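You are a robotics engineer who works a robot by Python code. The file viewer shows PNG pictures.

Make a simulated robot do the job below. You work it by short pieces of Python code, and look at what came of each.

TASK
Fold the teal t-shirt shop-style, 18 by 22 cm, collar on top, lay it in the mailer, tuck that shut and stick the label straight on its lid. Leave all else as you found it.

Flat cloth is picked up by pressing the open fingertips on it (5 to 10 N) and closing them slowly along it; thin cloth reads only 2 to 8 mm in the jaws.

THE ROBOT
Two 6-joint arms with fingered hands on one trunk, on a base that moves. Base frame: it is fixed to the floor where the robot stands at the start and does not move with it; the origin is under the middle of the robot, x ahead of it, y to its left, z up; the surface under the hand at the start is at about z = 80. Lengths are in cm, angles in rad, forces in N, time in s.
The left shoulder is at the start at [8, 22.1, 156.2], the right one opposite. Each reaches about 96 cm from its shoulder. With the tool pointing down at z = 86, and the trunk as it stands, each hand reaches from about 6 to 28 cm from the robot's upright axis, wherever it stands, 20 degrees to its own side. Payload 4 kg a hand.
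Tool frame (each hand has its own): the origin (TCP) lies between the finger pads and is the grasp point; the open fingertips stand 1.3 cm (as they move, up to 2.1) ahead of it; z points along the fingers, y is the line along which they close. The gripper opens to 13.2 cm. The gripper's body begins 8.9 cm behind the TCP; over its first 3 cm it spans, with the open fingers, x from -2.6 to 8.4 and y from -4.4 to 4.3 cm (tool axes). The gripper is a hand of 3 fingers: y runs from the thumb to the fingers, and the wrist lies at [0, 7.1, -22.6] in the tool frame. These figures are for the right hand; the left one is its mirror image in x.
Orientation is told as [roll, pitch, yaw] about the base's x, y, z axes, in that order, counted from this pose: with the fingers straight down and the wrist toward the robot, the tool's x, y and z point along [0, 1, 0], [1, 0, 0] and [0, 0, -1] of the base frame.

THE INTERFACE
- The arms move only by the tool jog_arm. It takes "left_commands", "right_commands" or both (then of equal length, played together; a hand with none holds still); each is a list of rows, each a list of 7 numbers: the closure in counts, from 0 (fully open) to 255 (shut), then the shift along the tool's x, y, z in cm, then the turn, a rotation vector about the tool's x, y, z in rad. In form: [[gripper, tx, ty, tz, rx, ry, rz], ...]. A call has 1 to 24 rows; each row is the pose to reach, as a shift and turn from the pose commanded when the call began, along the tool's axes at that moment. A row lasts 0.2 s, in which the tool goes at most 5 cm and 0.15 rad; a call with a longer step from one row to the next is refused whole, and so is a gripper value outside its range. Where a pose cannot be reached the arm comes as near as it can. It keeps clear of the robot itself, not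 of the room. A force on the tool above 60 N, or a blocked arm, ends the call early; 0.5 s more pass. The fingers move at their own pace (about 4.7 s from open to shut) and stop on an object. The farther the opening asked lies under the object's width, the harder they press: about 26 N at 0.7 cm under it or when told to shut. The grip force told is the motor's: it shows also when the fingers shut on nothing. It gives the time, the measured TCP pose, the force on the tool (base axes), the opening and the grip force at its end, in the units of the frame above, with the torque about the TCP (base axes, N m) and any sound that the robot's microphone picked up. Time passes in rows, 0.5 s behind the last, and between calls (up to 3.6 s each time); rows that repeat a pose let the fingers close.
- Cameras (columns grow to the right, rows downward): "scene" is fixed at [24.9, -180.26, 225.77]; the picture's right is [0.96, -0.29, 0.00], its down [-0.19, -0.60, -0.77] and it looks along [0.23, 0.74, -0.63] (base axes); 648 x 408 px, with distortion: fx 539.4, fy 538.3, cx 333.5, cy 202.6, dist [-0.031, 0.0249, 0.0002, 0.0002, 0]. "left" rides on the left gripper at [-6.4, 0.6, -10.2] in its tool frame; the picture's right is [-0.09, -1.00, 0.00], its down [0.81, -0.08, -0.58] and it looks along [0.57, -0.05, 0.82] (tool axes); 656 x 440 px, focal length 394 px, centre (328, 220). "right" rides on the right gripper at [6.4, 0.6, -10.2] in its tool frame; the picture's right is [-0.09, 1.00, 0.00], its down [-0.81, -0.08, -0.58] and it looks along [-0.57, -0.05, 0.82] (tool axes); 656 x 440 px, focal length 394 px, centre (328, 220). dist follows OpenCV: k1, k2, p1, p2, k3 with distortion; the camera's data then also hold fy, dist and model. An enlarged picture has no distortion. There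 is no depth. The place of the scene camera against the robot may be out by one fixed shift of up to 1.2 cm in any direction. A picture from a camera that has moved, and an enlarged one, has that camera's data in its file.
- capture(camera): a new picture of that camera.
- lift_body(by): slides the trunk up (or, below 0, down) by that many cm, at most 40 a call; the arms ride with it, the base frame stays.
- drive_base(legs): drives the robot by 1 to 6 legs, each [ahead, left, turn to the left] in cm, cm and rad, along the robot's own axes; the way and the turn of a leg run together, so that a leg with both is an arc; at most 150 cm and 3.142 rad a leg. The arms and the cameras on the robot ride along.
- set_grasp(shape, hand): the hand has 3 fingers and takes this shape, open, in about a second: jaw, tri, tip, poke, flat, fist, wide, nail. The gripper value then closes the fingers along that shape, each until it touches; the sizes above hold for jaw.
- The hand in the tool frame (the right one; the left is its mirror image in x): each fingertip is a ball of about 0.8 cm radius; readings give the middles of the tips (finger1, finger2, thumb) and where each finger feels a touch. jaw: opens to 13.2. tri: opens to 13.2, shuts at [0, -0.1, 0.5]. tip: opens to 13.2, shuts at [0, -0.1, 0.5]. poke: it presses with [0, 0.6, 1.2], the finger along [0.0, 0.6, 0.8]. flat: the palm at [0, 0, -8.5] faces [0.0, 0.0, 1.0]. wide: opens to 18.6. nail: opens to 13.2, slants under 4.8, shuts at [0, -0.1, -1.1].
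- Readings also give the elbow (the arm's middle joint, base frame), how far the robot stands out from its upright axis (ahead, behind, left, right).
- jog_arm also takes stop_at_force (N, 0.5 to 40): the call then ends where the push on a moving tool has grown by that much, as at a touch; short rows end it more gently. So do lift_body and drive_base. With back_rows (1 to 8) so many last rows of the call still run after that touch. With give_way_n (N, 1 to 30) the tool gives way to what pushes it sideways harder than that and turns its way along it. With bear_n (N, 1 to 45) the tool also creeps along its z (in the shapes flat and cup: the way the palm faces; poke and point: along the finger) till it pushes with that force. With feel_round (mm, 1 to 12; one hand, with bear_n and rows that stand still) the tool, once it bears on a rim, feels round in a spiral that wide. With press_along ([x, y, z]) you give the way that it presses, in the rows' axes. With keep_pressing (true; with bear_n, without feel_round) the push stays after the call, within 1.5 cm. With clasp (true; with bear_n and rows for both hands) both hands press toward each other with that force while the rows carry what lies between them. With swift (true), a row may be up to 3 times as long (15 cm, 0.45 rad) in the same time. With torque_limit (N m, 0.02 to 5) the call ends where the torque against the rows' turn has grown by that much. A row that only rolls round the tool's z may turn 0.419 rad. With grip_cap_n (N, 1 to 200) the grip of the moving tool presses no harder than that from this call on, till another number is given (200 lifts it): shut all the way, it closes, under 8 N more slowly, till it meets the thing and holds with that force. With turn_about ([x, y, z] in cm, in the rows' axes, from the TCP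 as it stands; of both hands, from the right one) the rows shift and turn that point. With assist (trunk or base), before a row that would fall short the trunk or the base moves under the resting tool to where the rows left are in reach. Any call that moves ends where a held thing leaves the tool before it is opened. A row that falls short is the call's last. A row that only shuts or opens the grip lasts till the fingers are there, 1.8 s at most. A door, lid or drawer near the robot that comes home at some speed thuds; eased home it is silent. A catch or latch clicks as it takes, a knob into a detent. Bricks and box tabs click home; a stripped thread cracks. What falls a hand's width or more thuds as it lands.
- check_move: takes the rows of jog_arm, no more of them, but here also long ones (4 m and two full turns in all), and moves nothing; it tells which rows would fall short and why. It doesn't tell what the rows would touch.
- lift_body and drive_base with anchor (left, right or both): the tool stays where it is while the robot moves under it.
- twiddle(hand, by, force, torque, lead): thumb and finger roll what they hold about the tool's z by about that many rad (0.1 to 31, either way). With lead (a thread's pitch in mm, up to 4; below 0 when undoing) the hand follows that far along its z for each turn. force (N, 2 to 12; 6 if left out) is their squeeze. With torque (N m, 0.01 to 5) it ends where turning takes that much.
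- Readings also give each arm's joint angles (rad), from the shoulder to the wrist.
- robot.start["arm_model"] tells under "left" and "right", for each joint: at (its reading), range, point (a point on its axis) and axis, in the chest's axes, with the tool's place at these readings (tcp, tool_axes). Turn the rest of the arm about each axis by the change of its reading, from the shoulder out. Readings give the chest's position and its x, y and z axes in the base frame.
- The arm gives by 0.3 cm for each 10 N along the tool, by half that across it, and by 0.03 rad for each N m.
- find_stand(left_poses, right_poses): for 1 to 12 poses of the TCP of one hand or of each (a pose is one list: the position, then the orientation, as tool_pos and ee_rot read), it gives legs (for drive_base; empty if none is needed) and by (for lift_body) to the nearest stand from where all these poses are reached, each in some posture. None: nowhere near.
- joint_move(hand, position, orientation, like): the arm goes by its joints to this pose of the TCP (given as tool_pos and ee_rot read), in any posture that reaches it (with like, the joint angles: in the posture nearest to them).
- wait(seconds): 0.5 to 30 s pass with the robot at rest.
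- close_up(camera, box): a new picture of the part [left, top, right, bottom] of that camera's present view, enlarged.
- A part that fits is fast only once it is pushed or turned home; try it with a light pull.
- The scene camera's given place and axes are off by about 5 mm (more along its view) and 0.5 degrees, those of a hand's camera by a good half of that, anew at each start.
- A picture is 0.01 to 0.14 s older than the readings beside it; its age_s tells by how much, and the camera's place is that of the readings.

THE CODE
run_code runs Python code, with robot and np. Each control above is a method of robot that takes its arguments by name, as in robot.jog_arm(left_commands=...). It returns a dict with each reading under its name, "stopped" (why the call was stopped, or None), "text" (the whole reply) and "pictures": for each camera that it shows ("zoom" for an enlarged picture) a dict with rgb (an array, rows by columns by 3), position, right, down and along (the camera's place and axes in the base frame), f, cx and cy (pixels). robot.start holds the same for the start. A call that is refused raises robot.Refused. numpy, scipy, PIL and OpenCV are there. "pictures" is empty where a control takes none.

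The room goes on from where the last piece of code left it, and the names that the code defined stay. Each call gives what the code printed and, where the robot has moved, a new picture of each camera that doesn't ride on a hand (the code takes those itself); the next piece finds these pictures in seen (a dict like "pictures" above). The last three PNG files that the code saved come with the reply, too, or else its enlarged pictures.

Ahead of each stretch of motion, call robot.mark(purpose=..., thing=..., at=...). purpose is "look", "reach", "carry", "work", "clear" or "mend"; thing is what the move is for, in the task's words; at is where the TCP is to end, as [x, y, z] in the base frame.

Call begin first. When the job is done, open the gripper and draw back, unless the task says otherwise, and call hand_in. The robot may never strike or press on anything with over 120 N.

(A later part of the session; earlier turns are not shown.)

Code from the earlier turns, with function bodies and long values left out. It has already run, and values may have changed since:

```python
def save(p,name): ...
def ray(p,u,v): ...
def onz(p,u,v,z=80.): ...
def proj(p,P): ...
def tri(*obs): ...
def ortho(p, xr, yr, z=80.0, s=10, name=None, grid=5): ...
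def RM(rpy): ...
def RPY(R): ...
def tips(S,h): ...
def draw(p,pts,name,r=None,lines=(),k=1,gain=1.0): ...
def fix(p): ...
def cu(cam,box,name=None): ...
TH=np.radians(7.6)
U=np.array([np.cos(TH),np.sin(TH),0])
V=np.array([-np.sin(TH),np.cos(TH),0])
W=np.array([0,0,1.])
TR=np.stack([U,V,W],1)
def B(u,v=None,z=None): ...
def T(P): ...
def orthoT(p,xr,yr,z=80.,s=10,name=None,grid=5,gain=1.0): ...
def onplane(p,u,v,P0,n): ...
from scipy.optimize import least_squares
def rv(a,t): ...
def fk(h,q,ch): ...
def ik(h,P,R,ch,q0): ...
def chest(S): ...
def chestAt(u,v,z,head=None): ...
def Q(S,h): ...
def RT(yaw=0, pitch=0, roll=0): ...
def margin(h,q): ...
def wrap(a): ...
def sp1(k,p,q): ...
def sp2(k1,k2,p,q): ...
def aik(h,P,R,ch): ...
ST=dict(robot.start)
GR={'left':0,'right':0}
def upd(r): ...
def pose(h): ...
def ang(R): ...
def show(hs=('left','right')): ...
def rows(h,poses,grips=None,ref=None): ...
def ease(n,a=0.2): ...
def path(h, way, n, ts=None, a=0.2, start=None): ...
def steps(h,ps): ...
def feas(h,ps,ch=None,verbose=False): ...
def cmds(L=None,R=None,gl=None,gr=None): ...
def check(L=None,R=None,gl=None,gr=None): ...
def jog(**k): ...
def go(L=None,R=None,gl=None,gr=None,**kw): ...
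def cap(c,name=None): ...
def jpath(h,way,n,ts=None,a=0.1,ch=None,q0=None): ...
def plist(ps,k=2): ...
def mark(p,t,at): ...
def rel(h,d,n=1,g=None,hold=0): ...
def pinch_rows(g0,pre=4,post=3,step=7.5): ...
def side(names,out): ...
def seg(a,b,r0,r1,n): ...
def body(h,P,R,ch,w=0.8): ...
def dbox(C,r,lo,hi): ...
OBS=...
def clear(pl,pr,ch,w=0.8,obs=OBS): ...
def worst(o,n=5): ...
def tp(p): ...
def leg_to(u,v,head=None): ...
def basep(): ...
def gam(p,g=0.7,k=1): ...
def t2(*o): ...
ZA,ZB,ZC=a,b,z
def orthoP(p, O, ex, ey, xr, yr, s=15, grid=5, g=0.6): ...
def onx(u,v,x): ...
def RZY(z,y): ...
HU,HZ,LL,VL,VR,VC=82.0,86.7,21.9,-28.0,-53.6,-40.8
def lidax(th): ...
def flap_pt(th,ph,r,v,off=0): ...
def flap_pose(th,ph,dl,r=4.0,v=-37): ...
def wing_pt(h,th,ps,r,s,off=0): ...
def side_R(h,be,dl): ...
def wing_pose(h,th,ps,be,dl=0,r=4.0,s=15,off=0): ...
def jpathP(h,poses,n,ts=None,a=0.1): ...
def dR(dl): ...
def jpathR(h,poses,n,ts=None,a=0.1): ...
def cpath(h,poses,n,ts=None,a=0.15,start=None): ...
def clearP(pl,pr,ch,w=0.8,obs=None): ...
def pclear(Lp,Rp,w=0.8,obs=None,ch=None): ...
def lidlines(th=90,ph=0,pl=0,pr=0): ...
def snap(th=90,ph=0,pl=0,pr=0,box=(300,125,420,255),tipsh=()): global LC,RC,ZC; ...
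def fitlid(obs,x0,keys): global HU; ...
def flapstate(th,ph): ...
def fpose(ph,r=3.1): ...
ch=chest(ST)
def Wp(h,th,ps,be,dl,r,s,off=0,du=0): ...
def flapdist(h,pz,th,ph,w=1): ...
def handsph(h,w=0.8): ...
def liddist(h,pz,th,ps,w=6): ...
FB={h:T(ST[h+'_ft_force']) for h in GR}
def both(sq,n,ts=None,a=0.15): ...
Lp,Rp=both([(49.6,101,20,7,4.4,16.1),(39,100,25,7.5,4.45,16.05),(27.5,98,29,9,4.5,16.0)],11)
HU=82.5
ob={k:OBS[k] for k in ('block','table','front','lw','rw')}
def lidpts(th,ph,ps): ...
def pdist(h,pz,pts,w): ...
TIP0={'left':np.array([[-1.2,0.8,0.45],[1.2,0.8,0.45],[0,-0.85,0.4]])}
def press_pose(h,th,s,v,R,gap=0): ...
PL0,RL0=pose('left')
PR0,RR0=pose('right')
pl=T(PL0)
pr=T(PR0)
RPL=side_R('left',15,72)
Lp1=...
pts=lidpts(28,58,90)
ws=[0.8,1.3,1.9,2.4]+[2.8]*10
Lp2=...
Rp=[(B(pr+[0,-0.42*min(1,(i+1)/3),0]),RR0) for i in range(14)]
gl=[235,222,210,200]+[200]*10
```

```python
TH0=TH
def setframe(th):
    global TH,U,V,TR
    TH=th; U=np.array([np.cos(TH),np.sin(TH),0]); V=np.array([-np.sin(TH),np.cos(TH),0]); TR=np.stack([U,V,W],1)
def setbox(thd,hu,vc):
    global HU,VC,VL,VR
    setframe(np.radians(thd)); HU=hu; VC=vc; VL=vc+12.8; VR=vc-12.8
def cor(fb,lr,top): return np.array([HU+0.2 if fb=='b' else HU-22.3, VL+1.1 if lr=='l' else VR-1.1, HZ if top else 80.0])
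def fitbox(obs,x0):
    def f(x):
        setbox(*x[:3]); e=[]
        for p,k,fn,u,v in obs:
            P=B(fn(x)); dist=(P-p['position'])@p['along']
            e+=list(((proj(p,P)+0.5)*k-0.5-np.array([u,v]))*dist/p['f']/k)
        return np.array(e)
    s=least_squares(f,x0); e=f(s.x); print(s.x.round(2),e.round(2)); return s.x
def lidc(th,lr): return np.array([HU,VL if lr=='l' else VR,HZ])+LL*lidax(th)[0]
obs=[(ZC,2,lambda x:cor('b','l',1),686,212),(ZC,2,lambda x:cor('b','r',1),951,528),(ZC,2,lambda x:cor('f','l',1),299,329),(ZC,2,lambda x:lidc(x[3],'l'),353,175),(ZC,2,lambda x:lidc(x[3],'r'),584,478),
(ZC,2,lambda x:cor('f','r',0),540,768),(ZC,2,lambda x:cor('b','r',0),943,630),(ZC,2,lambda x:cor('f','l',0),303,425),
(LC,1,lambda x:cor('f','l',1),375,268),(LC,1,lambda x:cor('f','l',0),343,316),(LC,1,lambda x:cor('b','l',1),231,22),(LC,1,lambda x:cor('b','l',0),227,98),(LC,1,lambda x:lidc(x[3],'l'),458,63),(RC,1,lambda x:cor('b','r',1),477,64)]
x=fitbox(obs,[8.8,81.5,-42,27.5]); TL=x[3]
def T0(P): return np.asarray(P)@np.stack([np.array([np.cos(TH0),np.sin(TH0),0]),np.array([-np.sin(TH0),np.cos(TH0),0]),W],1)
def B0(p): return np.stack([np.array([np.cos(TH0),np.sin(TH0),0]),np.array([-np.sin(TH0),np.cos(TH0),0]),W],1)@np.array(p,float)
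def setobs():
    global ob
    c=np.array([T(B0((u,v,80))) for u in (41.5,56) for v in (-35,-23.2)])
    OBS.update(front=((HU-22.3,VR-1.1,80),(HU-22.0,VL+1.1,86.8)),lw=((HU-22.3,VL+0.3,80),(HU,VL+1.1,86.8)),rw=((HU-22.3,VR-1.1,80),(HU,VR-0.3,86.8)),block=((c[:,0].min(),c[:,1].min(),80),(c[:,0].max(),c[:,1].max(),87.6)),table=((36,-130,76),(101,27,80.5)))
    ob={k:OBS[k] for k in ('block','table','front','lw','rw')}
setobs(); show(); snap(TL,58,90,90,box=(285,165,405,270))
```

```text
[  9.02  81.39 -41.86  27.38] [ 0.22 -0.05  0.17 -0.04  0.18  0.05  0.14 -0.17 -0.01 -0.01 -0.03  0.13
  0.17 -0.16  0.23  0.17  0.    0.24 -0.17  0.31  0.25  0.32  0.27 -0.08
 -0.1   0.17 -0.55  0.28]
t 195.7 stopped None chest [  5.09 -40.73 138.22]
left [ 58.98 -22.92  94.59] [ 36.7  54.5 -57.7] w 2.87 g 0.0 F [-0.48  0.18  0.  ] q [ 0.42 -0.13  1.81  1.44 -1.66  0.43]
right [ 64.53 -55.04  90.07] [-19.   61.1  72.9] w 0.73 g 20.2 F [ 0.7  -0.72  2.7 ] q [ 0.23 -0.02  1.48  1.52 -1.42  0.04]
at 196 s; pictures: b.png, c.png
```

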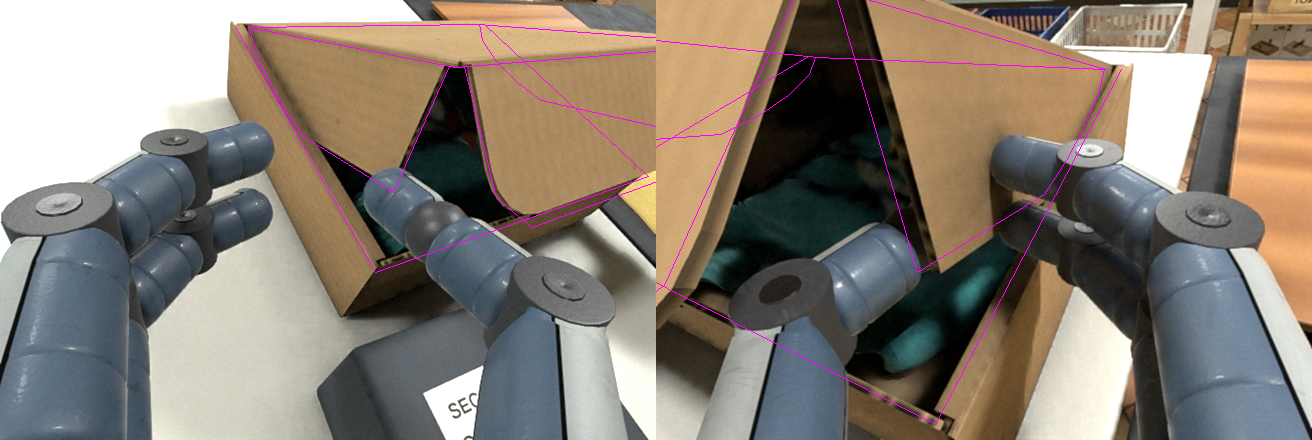

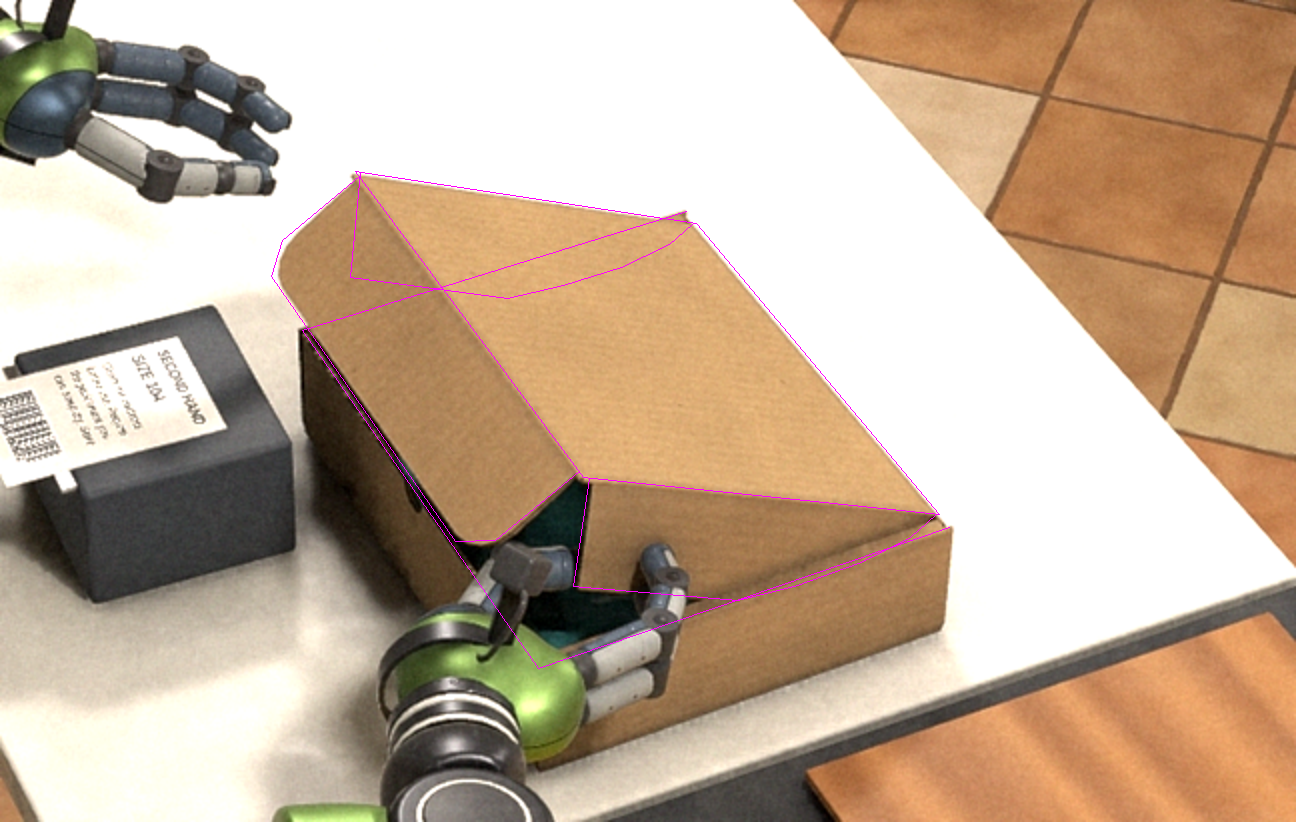

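```python
setbox(9.0,81.3,-41.95); setobs()
RPL=side_R('left',15,72); VP=VC+1.5
Lp2=cpath('left',[(B(61.3,-24.8,101.5),side_R('left',22,45)),press_pose('left',TL,14.5,VP,RPL,3.5),press_pose('left',TL,14.5,VP,RPL,0.7)],15,ts=[0.33,0.78,1],a=0.15)
pts=lidpts(TL,58,90); print([min(pdist('left',p,pts,1).values()) for p in Lp2]); pclear(Lp2,None,1,ob)
r=go(Lp2,None,list(np.linspace(200,252,6))+[252]*9); show(['left'])
d,n=lidax(TL)
r=jog(left_commands=rel('left',-1.1*n,4),stop_at_force=3); show()
t=T(tips(ST,'left'))-np.array([HU,0,HZ]); print('tips s',t@d,'off',t@n)
```

```text
[4.4, 4.6, 4.6, 4.9, 4.8, 4.1, 2.8, 3.1, 3.5, 3.7, 3.5, 2.9, 2.0, 1.1, 0.7]
{'Rrw': 1.1, 'Rfront': 3.0, 'qL': 3.6, 'qR': 5.8, 'Rtable': 6.2, 'Lblock': 7.1, 'Llw': 8.6} [4.45 0.1 ] [0. 0.]
t 199.3 stopped None chest [  5.2  -40.79 138.21]
left [ 70.12 -41.16  95.83] [ 85.   17.3 -15.9] w 0.0 g 3.1 F [ 1.38  0.39 -1.2 ] q [-0.17  0.41  1.56  0.89 -1.48  1.74]
t 200.8 stopped stopped in row 4 (left hand): the force on the tool changed by as much as was asked; the commanded pose now lies on the row's line, as far along as the tool got chest [  5.21 -40.8  138.21]
left [ 69.76 -41.12  95.26] [ 85.   17.2 -15.9] w 0.0 g 3.3 F [-0.29  0.75  0.8 ] q [-0.17  0.39  1.56  0.89 -1.47  1.73]
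right [ 64.52 -55.07  90.03] [-19.   61.5  72.8] w 0.73 g 20.0 F [1.12 0.03 0.4 ] q [ 0.22 -0.03  1.48  1.52 -1.41  0.03]
tips s [12.93 14.69 14.06] off [2.8  1.1  2.16]
at 201 s; pictures: scene
```

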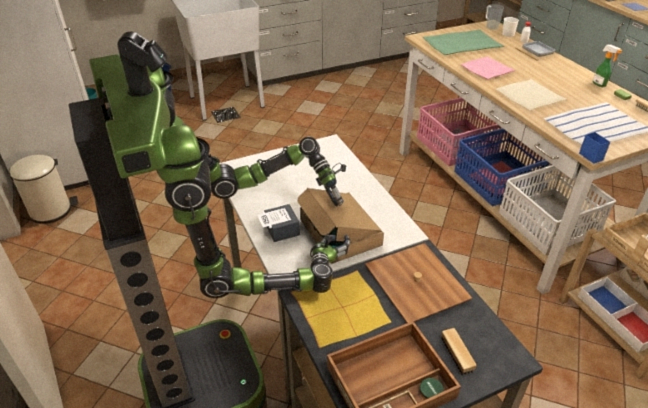

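```python
ch=chest(ST); PR0,RR0=pose('right'); pr=T(PR0); PL0,RL0=pose('left')
d,n=lidax(TL); tl=T(tips(ST,'left'))[1]; loc=T(PL0)-tl; sL=14.7; vL=tl[1]
def lpress(th,s=None,R=None):
    d,n=lidax(th); return B(np.array([HU,vL,HZ])+(s or sL)*d+0.95*n+loc),RL0
TL=28.0; print(T(lpress(TL)[0]),T(PL0))
VF=VC-4
def rpush(th,a,r,dl,gap=0,be=12):
    R=side_R('right',be,dl); t=T(TIP0['right']@R.T); i=np.argmin(t[:,2])
    return B(flap_pt(th,th-a,r,VF,0.95+gap)-t[i]),R
Rp1=cpath('right',[(B(pr+[0,-0.2,0]),RR0),(B(pr+[-1.2,-0.3,0.1]),RR0),(B(pr+[-5,-0.5,0.5]),RR0),(B(pr+[-8,-3.3,1.3]),RR0),(B(52.5,-57,94.5),side_R('right',22,10))],15,ts=[0.22,0.35,0.55,0.75,1],a=0.05)
Rp2=cpath('right',[(B(52.5,-50,95.5),side_R('right',16,10)),rpush(20.5,-37.5,5.2,10,1.2)],9,a=0.15,start=Rp1[-1])
Rp=Rp1+Rp2
ths=list(np.linspace(27.7,27.2,3))+[27.2]*10+list(np.linspace(27.2,20.0,10)[1:])+[20.0]*2
Lp=[lpress(t_) for t_ in ths]
gr=[235,222,210,200]+[200]*8+list(np.linspace(200,252,7)[1:])+[252]*6
for p,l,t_,g in zip(Rp,Lp,ths,gr): w=(255-g)*13.2/255; print(T(p[0]),round(t_,1),pdist('right',p,lidpts(t_+0.5,58,90),w),worst(clearP(l,p,ch,w,ob),2))
print(steps('right',Rp)); c=check(Lp,Rp,252,gr)
```

```text
[ 69.76 -41.12  95.27] [ 69.76 -41.12  95.26]
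[ 64.53 -55.09  90.03] 27.7 {'lid': 2.8, 'flap': 2.0, 'wing': 0.1} {'Rrw': 1.1, 'Rfront': 2.9}
[ 64.54 -55.15  90.03] 27.4 {'lid': 2.8, 'flap': 1.9, 'wing': 0.3} {'Rrw': 1.2, 'Rfront': 2.9}
[ 64.53 -55.23  90.03] 27.2 {'lid': 2.9, 'flap': 1.8, 'wing': 0.5} {'Rrw': 1.3, 'Rfront': 2.9}
[ 64.36 -55.31  90.04] 27.2 {'lid': 3.1, 'flap': 1.7, 'wing': 0.7} {'Rrw': 1.4, 'Rfront': 3.0}
[ 63.61 -55.35  90.11] 27.2 {'lid': 3.4, 'flap': 1.5, 'wing': 0.6} {'Rrw': 1.5, 'Rfront': 2.9}
[ 62.6  -55.39  90.19] 27.2 {'lid': 3.7, 'flap': 1.2, 'wing': 0.6} {'Rrw': 1.6, 'Rfront': 2.9}
[ 61.18 -55.4   90.32] 27.2 {'lid': 4.2, 'flap': 1.3, 'wing': 0.8} {'Rrw': 1.7, 'Rfront': 2.9}
[ 59.78 -55.52  90.49] 27.2 {'lid': 4.7, 'flap': 1.4, 'wing': 1.6} {'Rrw': 1.9, 'Rfront': 2.4}
[ 58.68 -56.21  90.69] 27.2 {'lid': 5.3, 'flap': 1.6, 'wing': 2.5} {'Rrw': 2.5, 'Rfront': 2.5}
[ 57.64 -57.58  90.94] 27.2 {'lid': 6.3, 'flap': 2.4, 'wing': 3.5} {'Rfront': 3.6, 'Rrw': 3.6}
[ 56.63 -58.38  91.28] 27.2 {'lid': 7.0, 'flap': 2.9, 'wing': 4.7} {'qR': 4.2, 'Rfront': 4.6}
[ 55.62 -58.22  91.82] 27.2 {'lid': 7.2, 'flap': 2.8, 'wing': 5.7} {'qR': 4.4, 'Rfront': 5.1}
[ 54.52 -57.95  92.63] 27.2 {'lid': 7.4, 'flap': 3.0, 'wing': 6.6} {'qR': 4.7, 'qL': 5.4}
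[ 53.37 -57.5   93.65] 26.4 {'lid': 7.5, 'flap': 3.3, 'wing': 7.3} {'qR': 5.0, 'qL': 5.4}
[ 52.5 -57.   94.5] 25.6 {'lid': 7.8, 'flap': 3.9, 'wing': 7.9} {'qR': 5.3, 'qL': 5.5}
[ 52.37 -55.96  94.76] 24.8 {'lid': 7.4, 'flap': 3.7, 'wing': 7.6} {'qL': 5.5, 'qR': 5.8}
[ 52.24 -54.09  95.13] 24.0 {'lid': 7.2, 'flap': 3.2, 'wing': 7.5} {'qL': 5.5, 'qR': 5.8}
[ 52.26 -52.34  95.37] 23.2 {'lid': 7.2, 'flap': 2.9, 'wing': 7.7} {'qL': 5.5, 'qR': 5.5}
[ 52.4  -50.74  95.49] 22.4 {'lid': 7.0, 'flap': 3.1, 'wing': 7.9} {'qR': 5.4, 'qL': 5.6}
[ 52.64 -49.3   95.48] 21.6 {'lid': 6.7, 'flap': 3.1, 'wing': 8.3} {'qR': 5.4, 'qL': 5.6}
[ 53.09 -47.98  95.3 ] 20.8 {'lid': 6.2, 'flap': 2.9, 'wing': 8.6} {'qR': 5.5, 'qL': 5.6}
[ 53.72 -46.79  94.97] 20.0 {'lid': 5.5, 'flap': 2.6, 'wing': 8.7} {'qL': 5.6, 'qR': 5.7}
[ 54.5  -45.75  94.5 ] 20.0 {'lid': 4.6, 'flap': 1.7, 'wing': 8.7} {'qL': 5.6, 'qR': 6.0}
[ 54.96 -45.26  94.2 ] 20.0 {'lid': 4.1, 'flap': 1.2, 'wing': 8.7} {'qL': 5.6, 'qR': 6.2}
(np.float64(1.9169228131795442), 0.02609973730747344)
right hand would fall short: row 17, 18 (row 17: the arm would meet the robot's body; short by 2.1 cm and 0.035 rad; another posture of the arm reaches the last pose; with assist the robot looks for a place from which the rows are in reach)
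left fingertips at the last pose, as now bent (base frame): [[75.8, -29.4, 93.2], [73.5, -29.8, 92.5], [74.6, -30.4, 93.3]]
right fingertips at the last pose, as now bent (base frame): [[62.3, -36.8, 95.3], [61.9, -36.9, 92.9], [61.3, -35.4, 94.2]]
at 201 s; pictures: scene
```

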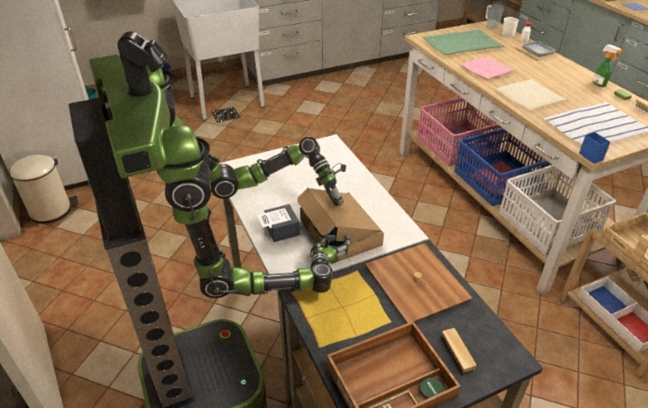

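```python
BE=24
Rp1=cpath('right',[(B(pr+[0,-0.2,0]),RR0),(B(pr+[-1.2,-0.3,0.1]),RR0),(B(pr+[-5,-0.5,0.5]),RR0),(B(pr+[-8,-3.0,1.3]),side_R('right',31,13)),(B(53.8,-56.5,94.8),side_R('right',34,22))],15,ts=[0.22,0.35,0.55,0.75,1],a=0.05)
Rp2=cpath('right',[(B(53.7,-50,96),side_R('right',30,22)),rpush(20.5,-37.5,5.2,15,1.2,BE)],9,a=0.15,start=Rp1[-1])
Rp=Rp1+Rp2
print([min(pdist('right',p,lidpts(t_+0.5,58,90),(255-g)*13.2/255).values()) for p,t_,g in zip(Rp,ths,gr)])
c=check(Lp,Rp,252,gr)
Rq=[rpush(20.5,a,5.2,dl,0,BE) for a,dl in ((-37.5,15),(-50,12),(-62,9),(-75,5),(-88,2))]+[rpush(15.5,-91,4.5,2,0,BE)]
for p in Rq: print(T(p[0]),worst(clearP(Lp[-1],p,ch,0,ob),3))
c2=check(None,Rq)
```

```text
[0.1, 0.3, 0.5, 0.7, 0.6, 0.6, 0.8, 1.4, 1.6, 2.3, 2.7, 2.6, 2.6, 2.7, 3.1, 2.7, 2.1, 2.3, 2.7, 2.8, 2.7, 2.4, 1.6, 1.2]
every row is in reach
left fingertips at the last pose, as now bent (base frame): [[75.8, -29.4, 93.2], [73.5, -29.8, 92.5], [74.6, -30.4, 93.3]]
right fingertips at the last pose, as now bent (base frame): [[62.5, -36.7, 95.2], [61.9, -36.9, 92.9], [61.2, -35.6, 94.3]]
[ 55.68 -45.4   93.31] {'Rfront': 5.1, 'qL': 5.6, 'qR': 6.7}
[ 56.25 -45.4   92.32] {'Rfront': 4.0, 'qL': 5.6, 'Rrw': 7.3}
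[ 56.97 -45.4   91.52] {'Rfront': 2.9, 'qL': 5.6, 'Rrw': 6.3}
[ 57.89 -45.4   90.85] {'Rfront': 2.0, 'Rrw': 5.2, 'qL': 5.6}
[ 58.96 -45.4   90.43] {'Rfront': 1.6, 'Rrw': 4.4, 'Rtable': 4.5}
[ 58.63 -45.4   89.26] {'Rfront': 0.4, 'Rtable': 3.3, 'Rrw': 4.1}
every row is in reach
right fingertips at the last pose, as now bent (base frame): [[65.9, -36.2, 90.4], [65.8, -36.3, 88.0], [64.8, -35.0, 89.3]]
at 201 s; pictures: scene
```

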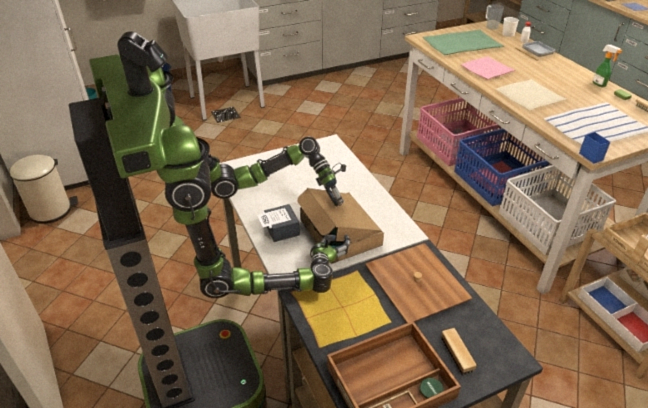

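```python
show('left'); show('right')
print(len(Lp),len(Rp),gr)
for i in (0,5,10,15,20,23):
    print(i,np.round(T(Lp[i][0]),2),np.round(T(Rp[i][0]),2))
import inspect
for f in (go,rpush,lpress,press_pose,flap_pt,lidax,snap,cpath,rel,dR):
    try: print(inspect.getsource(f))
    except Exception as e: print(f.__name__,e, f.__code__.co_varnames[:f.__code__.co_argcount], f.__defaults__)
snap(28,58,90,90)
```

```text
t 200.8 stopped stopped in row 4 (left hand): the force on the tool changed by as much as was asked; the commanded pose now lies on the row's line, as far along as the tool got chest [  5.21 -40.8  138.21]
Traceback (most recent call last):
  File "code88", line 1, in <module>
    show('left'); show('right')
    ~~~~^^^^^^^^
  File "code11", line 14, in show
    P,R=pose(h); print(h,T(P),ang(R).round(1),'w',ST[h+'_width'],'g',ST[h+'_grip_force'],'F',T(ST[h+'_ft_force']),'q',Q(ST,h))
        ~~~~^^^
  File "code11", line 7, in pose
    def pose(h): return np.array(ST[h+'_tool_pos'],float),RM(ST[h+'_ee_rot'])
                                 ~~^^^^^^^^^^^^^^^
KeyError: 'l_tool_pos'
at 201 s; pictures: none, as the robot has not moved
```

```python
show(['left','right'])
print(len(Lp),len(Rp),gr)
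for i in (0,5,10,15,20,23):
    print(i,np.round(T(Lp[i][0]),2),np.round(T(Rp[i][0]),2))
import inspect
snap(28,58,90,90)
```

```text
t 200.8 stopped stopped in row 4 (left hand): the force on the tool changed by as much as was asked; the commanded pose now lies on the row's line, as far along as the tool got chest [  5.21 -40.8  138.21]
left [ 69.76 -41.12  95.26] [ 85.   17.2 -15.9] w 0.0 g 3.3 F [-0.29  0.75  0.8 ] q [-0.17  0.39  1.56  0.89 -1.47  1.73]
right [ 64.52 -55.07  90.03] [-19.   61.5  72.8] w 0.73 g 20.0 F [1.12 0.03 0.4 ] q [ 0.22 -0.03  1.48  1.52 -1.41  0.03]
24 24 [235, 222, 210, 200, 200, 200, 200, 200, 200, 200, 200, 200, np.float64(208.66666666666666), np.float64(217.33333333333334), np.float64(226.0), np.float64(234.66666666666666), np.float64(243.33333333333331), np.float64(252.0), 252, 252, 252, 252, 252, 252]
0 [ 69.72 -41.12  95.21] [ 64.53 -55.09  90.03]
5 [ 69.65 -41.12  95.1 ] [ 62.6  -55.39  90.19]
10 [ 69.65 -41.12  95.1 ] [ 56.62 -58.07  91.28]
15 [ 69.35 -41.12  94.56] [ 53.71 -55.55  95.12]
20 [ 68.89 -41.12  93.64] [ 54.05 -48.08  95.73]
23 [ 68.8  -41.12  93.45] [ 54.95 -45.4   94.26]
at 201 s; pictures: b.png, c.png
```

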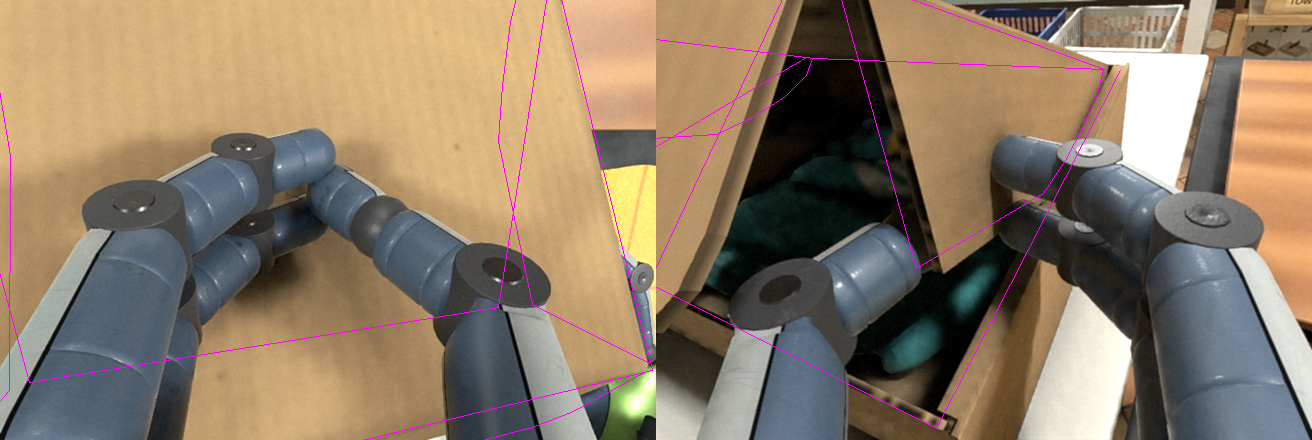

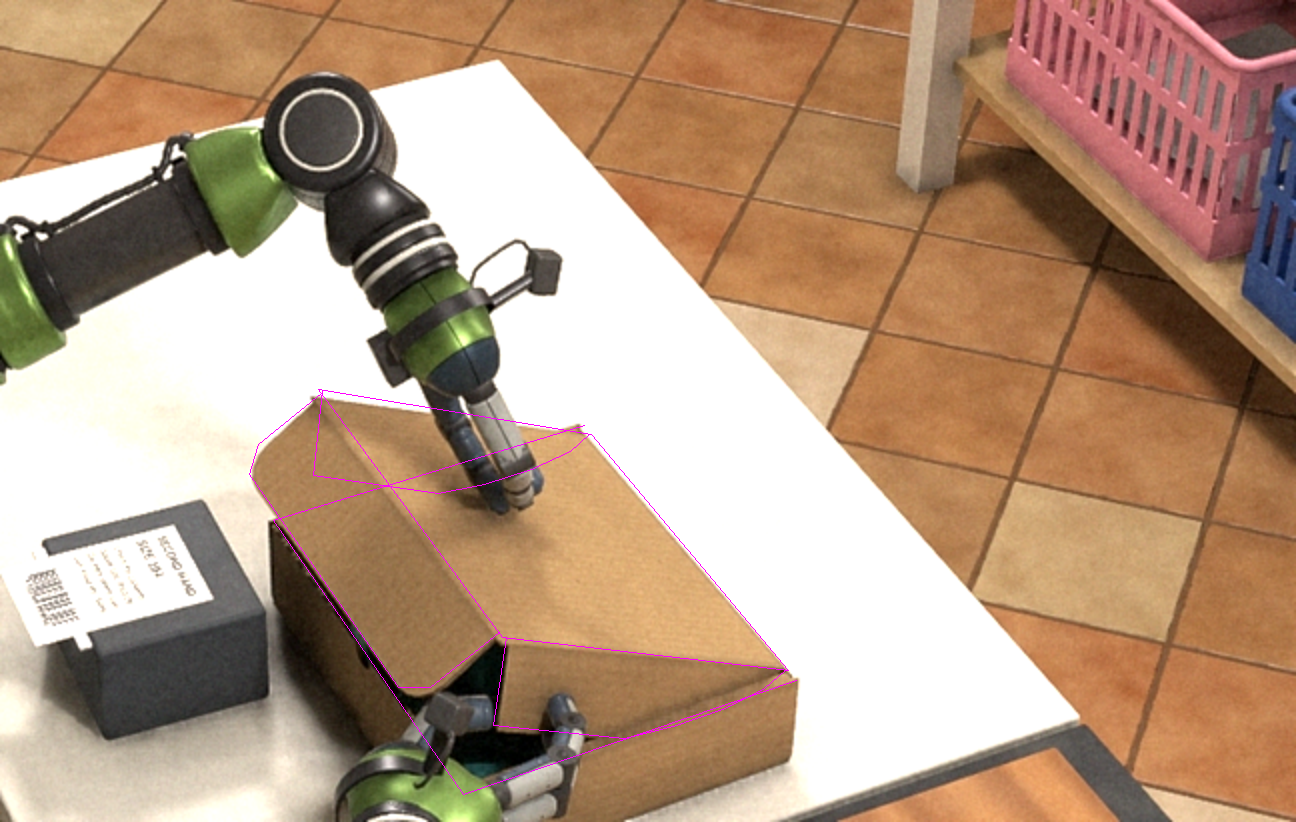

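```python
mark('work','mailer lid and front flap',tuple(T(Rp[-1][0])))
r=go(Lp,Rp,252,[float(g) for g in gr])
show(['left','right'])
snap(20.5,58,90,90,box=(285,165,405,270),tipsh=('right',))
```

```text
t 207.1 stopped None chest [  5.16 -40.77 138.21]
left [ 68.9  -41.14  93.49] [ 85.   17.3 -15.9] w 0.0 g 2.9 F [0.84 0.17 2.5 ] q [-0.17  0.36  1.56  0.89 -1.45  1.71]
right [ 54.9  -45.42  94.29] [-33.2  61.6  60.1] w 0.0 g 3.1 F [-0.15 -0.28 -0.3 ] q [-0.09 -0.34  1.95  1.42 -1.07  0.34]
at 207 s; pictures: scene, b.png, c.png
```

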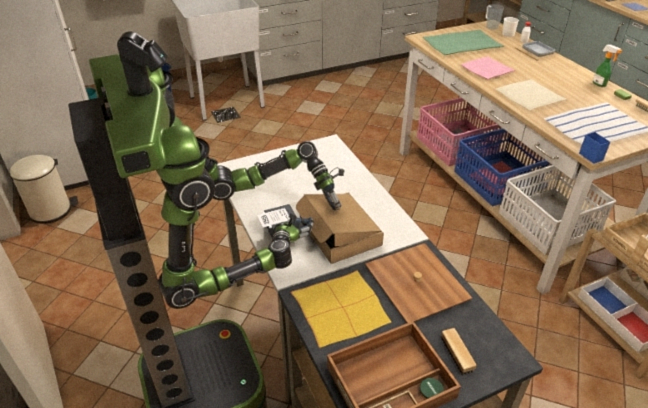

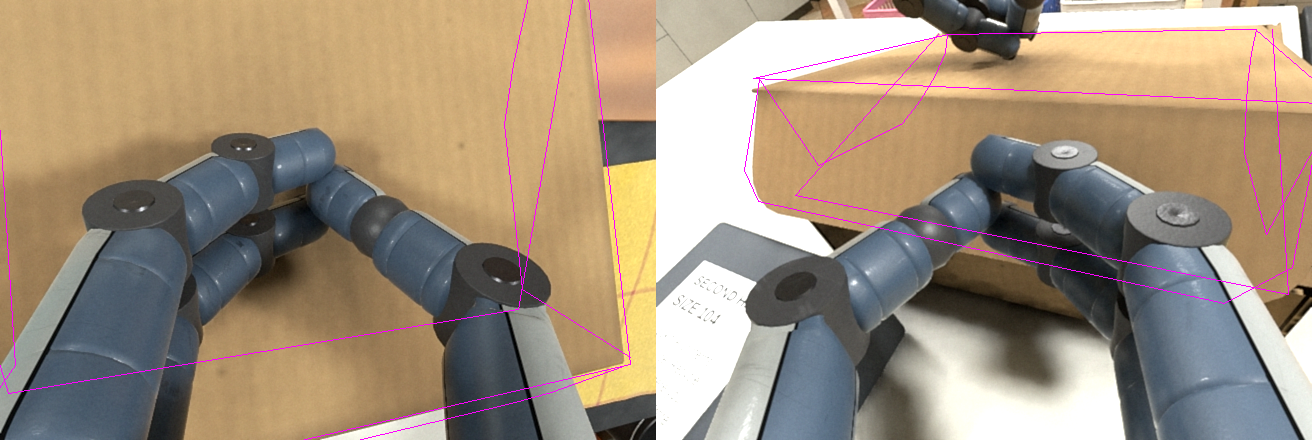

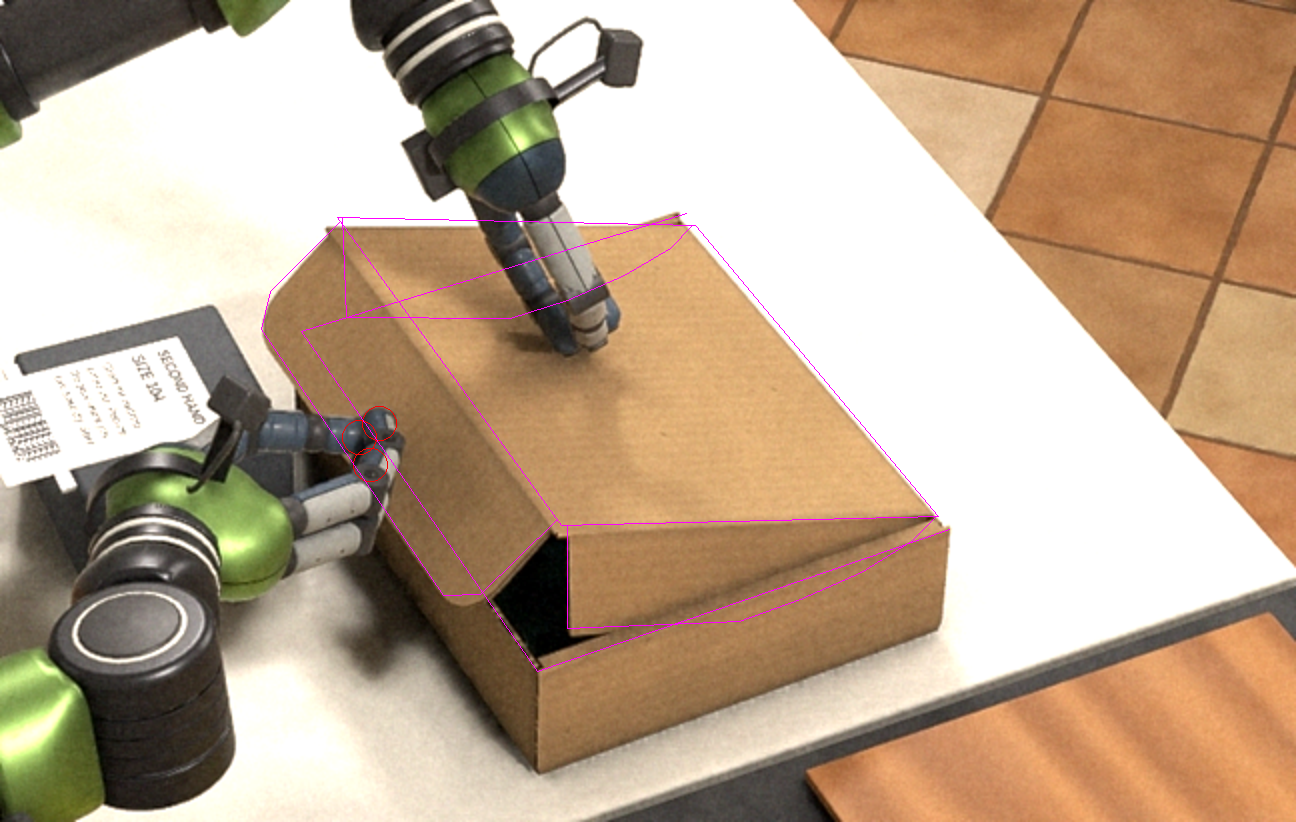

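```python
snap(19.4,58,90,90,box=(285,185,395,275),tipsh=('right',))
print(VF,BE,vL,sL,loc)
```

```text
-45.95 24 -40.925189166088174 14.7 [ 0.99 -0.19  0.83]
at 207 s; pictures: b.png, c.png
```

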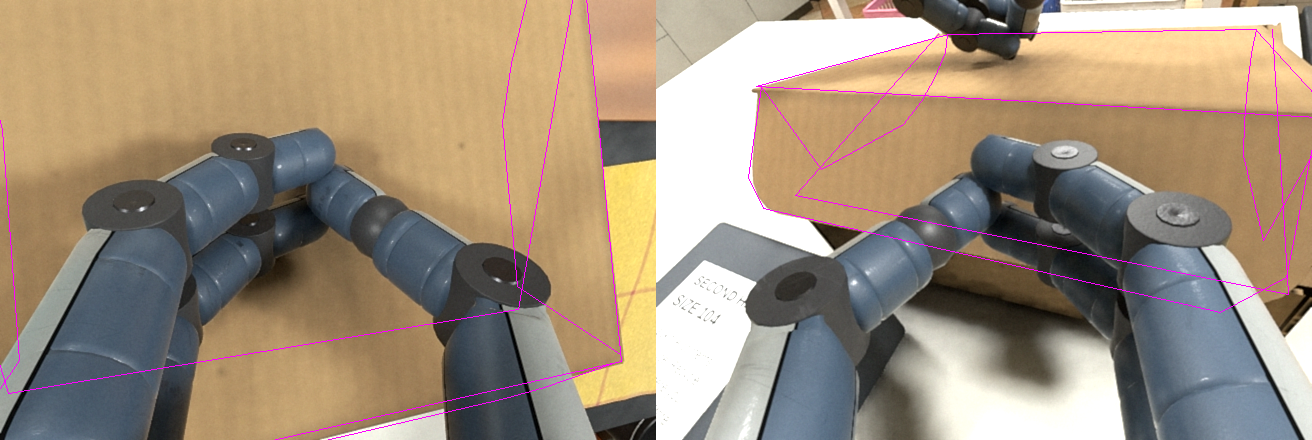

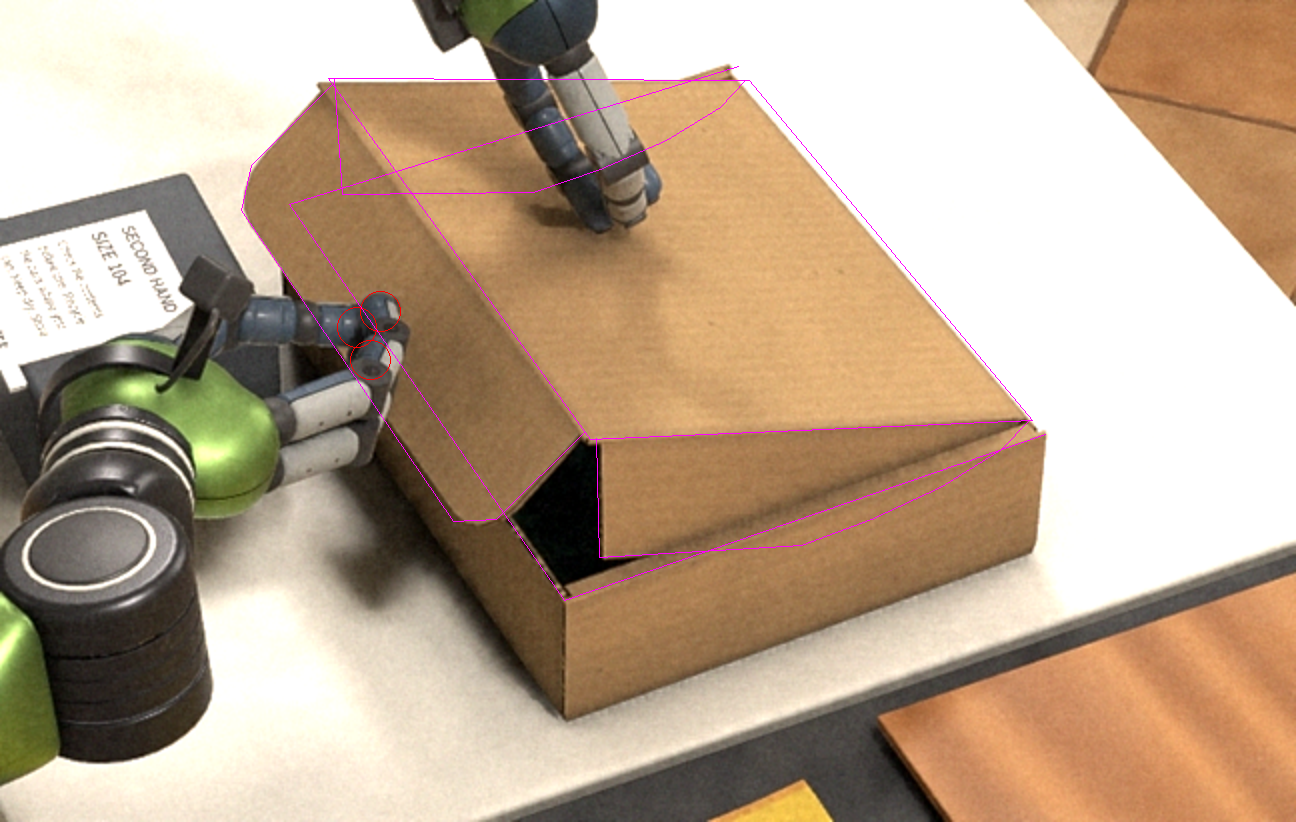

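```python
TH_=19.4
K=[rpush(TH_,-39,5.7,14,0.1,BE),rpush(TH_,-50,5.5,11,0,BE),rpush(TH_,-61,5.25,8,-0.05,BE),rpush(TH_,-72,5.0,4,-0.15,BE)]
Rp=cpath('right',K,12,ts=[0.28,0.52,0.76,1.0],a=0.2)
Rp=Rp+[Rp[-1]]*2
print([T(k[0]).round(2) for k in K]); pclear(None,Rp,0.0)
r=check(None,Rp,None,252)
if 'short' not in r['text'] or 'No row' in r['text'] or 'no row' in r['text']:
    mark('work','mailer front flap',tuple(T(Rp[-1][0])))
    r=go(None,Rp,None,252); show(['left','right'])
    snap(TH_,TH_+72,90,90,box=(285,185,395,275),tipsh=('right',))
```

```text
[array([ 55.13, -45.4 ,  92.55]), array([ 55.89, -45.4 ,  91.69]), array([ 56.75, -45.4 ,  91.11]), array([ 57.69, -45.4 ,  90.71])]
{'Rfront': 2.0, 'Rrw': 4.7, 'qL': 5.7, 'qR': 6.4, 'Llid': 7.5, 'Rblock': 8.2, 'Lfront': 9.0} [0. 0.] [0.6  0.03]
every row is in reach
right fingertips at the last pose, as now bent (base frame): [[64.8, -35.9, 91.8], [64.7, -35.9, 89.4], [64.1, -35.2, 90.7]]
t 210.5 stopped None chest [  5.13 -40.78 138.22]
left [ 68.89 -41.14  93.49] [ 85.   17.3 -15.9] w 0.0 g 3.1 F [0.18 0.48 1.8 ] q [-0.17  0.36  1.56  0.89 -1.45  1.71]
right [ 57.61 -45.38  90.73] [-9.9 65.5 80.6] w 0.0 g 3.1 F [-0.75 -0.89  0.5 ] q [-0.09 -0.26  1.68  1.62 -1.05 -0.09]
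at 210 s; pictures: scene, b.png, c.png
```

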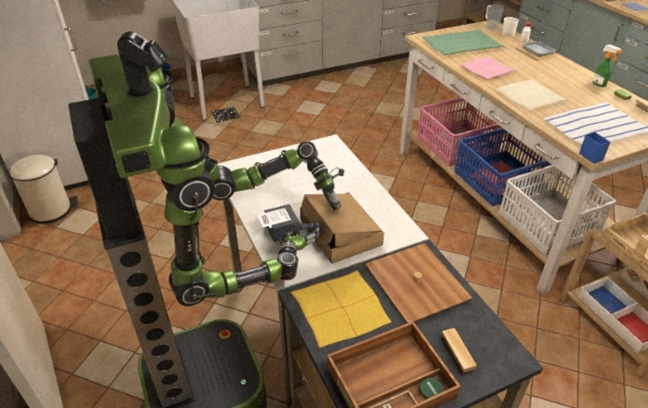

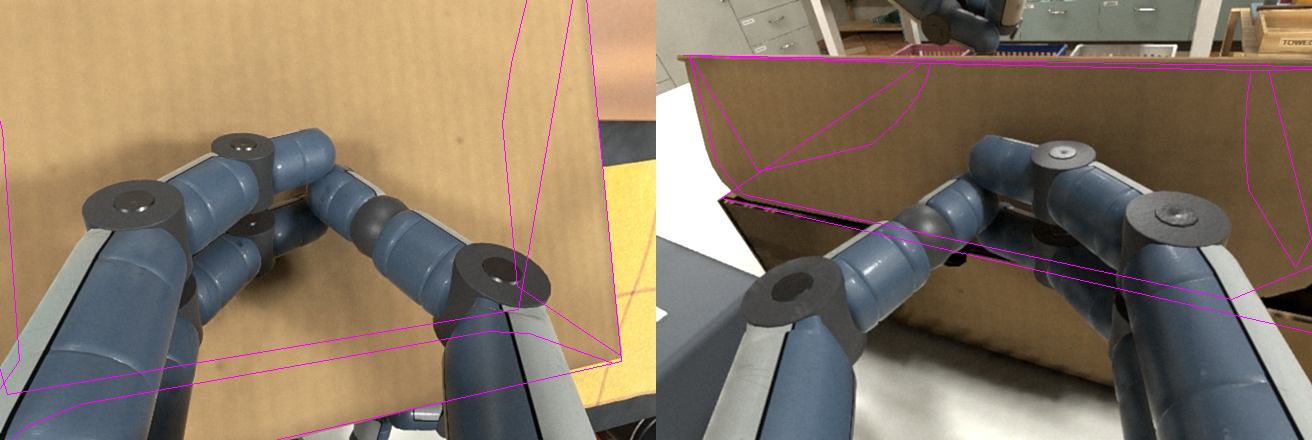

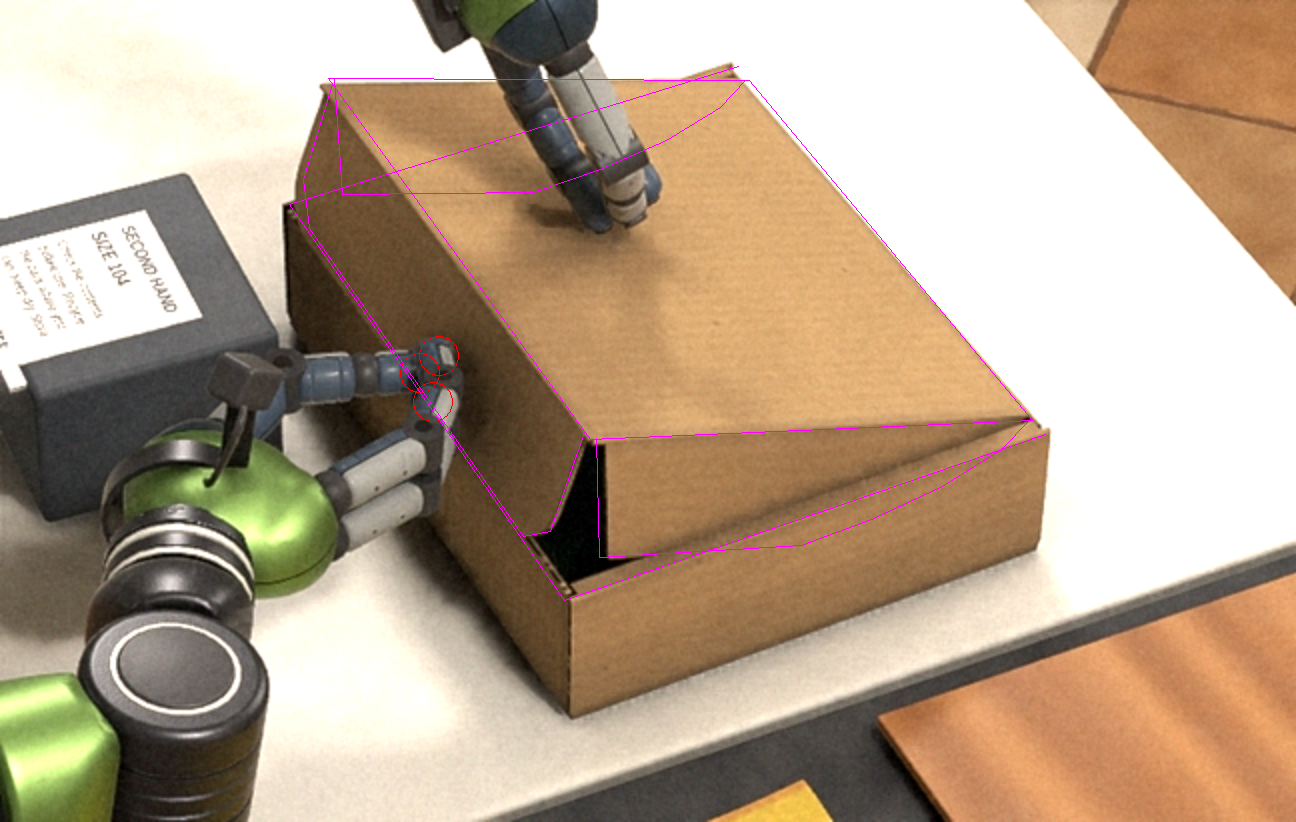

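```python
setbox(9.0,81.45,VC); TH_=19.3
K=[rpush(TH_,-81,4.85,2,-0.1,BE),rpush(TH_,-89,4.7,0,-0.1,BE)]
Rp=cpath('right',K,6,a=0.2)
Rp=Rp+[Rp[-1]]*2
print([T(k[0]).round(2) for k in K]); pclear(None,Rp,0.0)
r=check(None,Rp,None,252)
if 'every row' in r['text']:
    mark('work','mailer front flap',tuple(T(Rp[-1][0])))
    r=go(None,Rp,None,252); show(['left','right'])
    snap(TH_,TH_+89,90,90,box=(300,195,375,265),tipsh=('right',))
```

```text
[array([ 58.49, -45.4 ,  90.51]), array([ 59.11, -45.4 ,  90.45])]
{'Rfront': 1.4, 'Rrw': 3.4, 'qL': 5.7, 'Llid': 7.5, 'hh': 7.9, 'Rblock': 7.9, 'Lfront': 9.0} [0. 0.] [0.37 0.01]
every row is in reach
right fingertips at the last pose, as now bent (base frame): [[66.2, -35.6, 91.6], [66.1, -35.6, 89.2], [65.6, -35.0, 90.4]]
t 212.1 stopped None chest [  5.14 -40.77 138.22]
left [ 68.91 -41.14  93.52] [ 85.   17.3 -15.9] w 0.0 g 2.8 F [0.69 0.5  2.4 ] q [-0.17  0.36  1.56  0.89 -1.45  1.71]
right [ 59.08 -45.48  90.47] [-0.2 66.1 90. ] w 0.0 g 3.2 F [-2.22  0.05  0.  ] q [-0.08 -0.21  1.59  1.68 -1.06 -0.22]
at 212 s; pictures: scene, b.png, c.png
```

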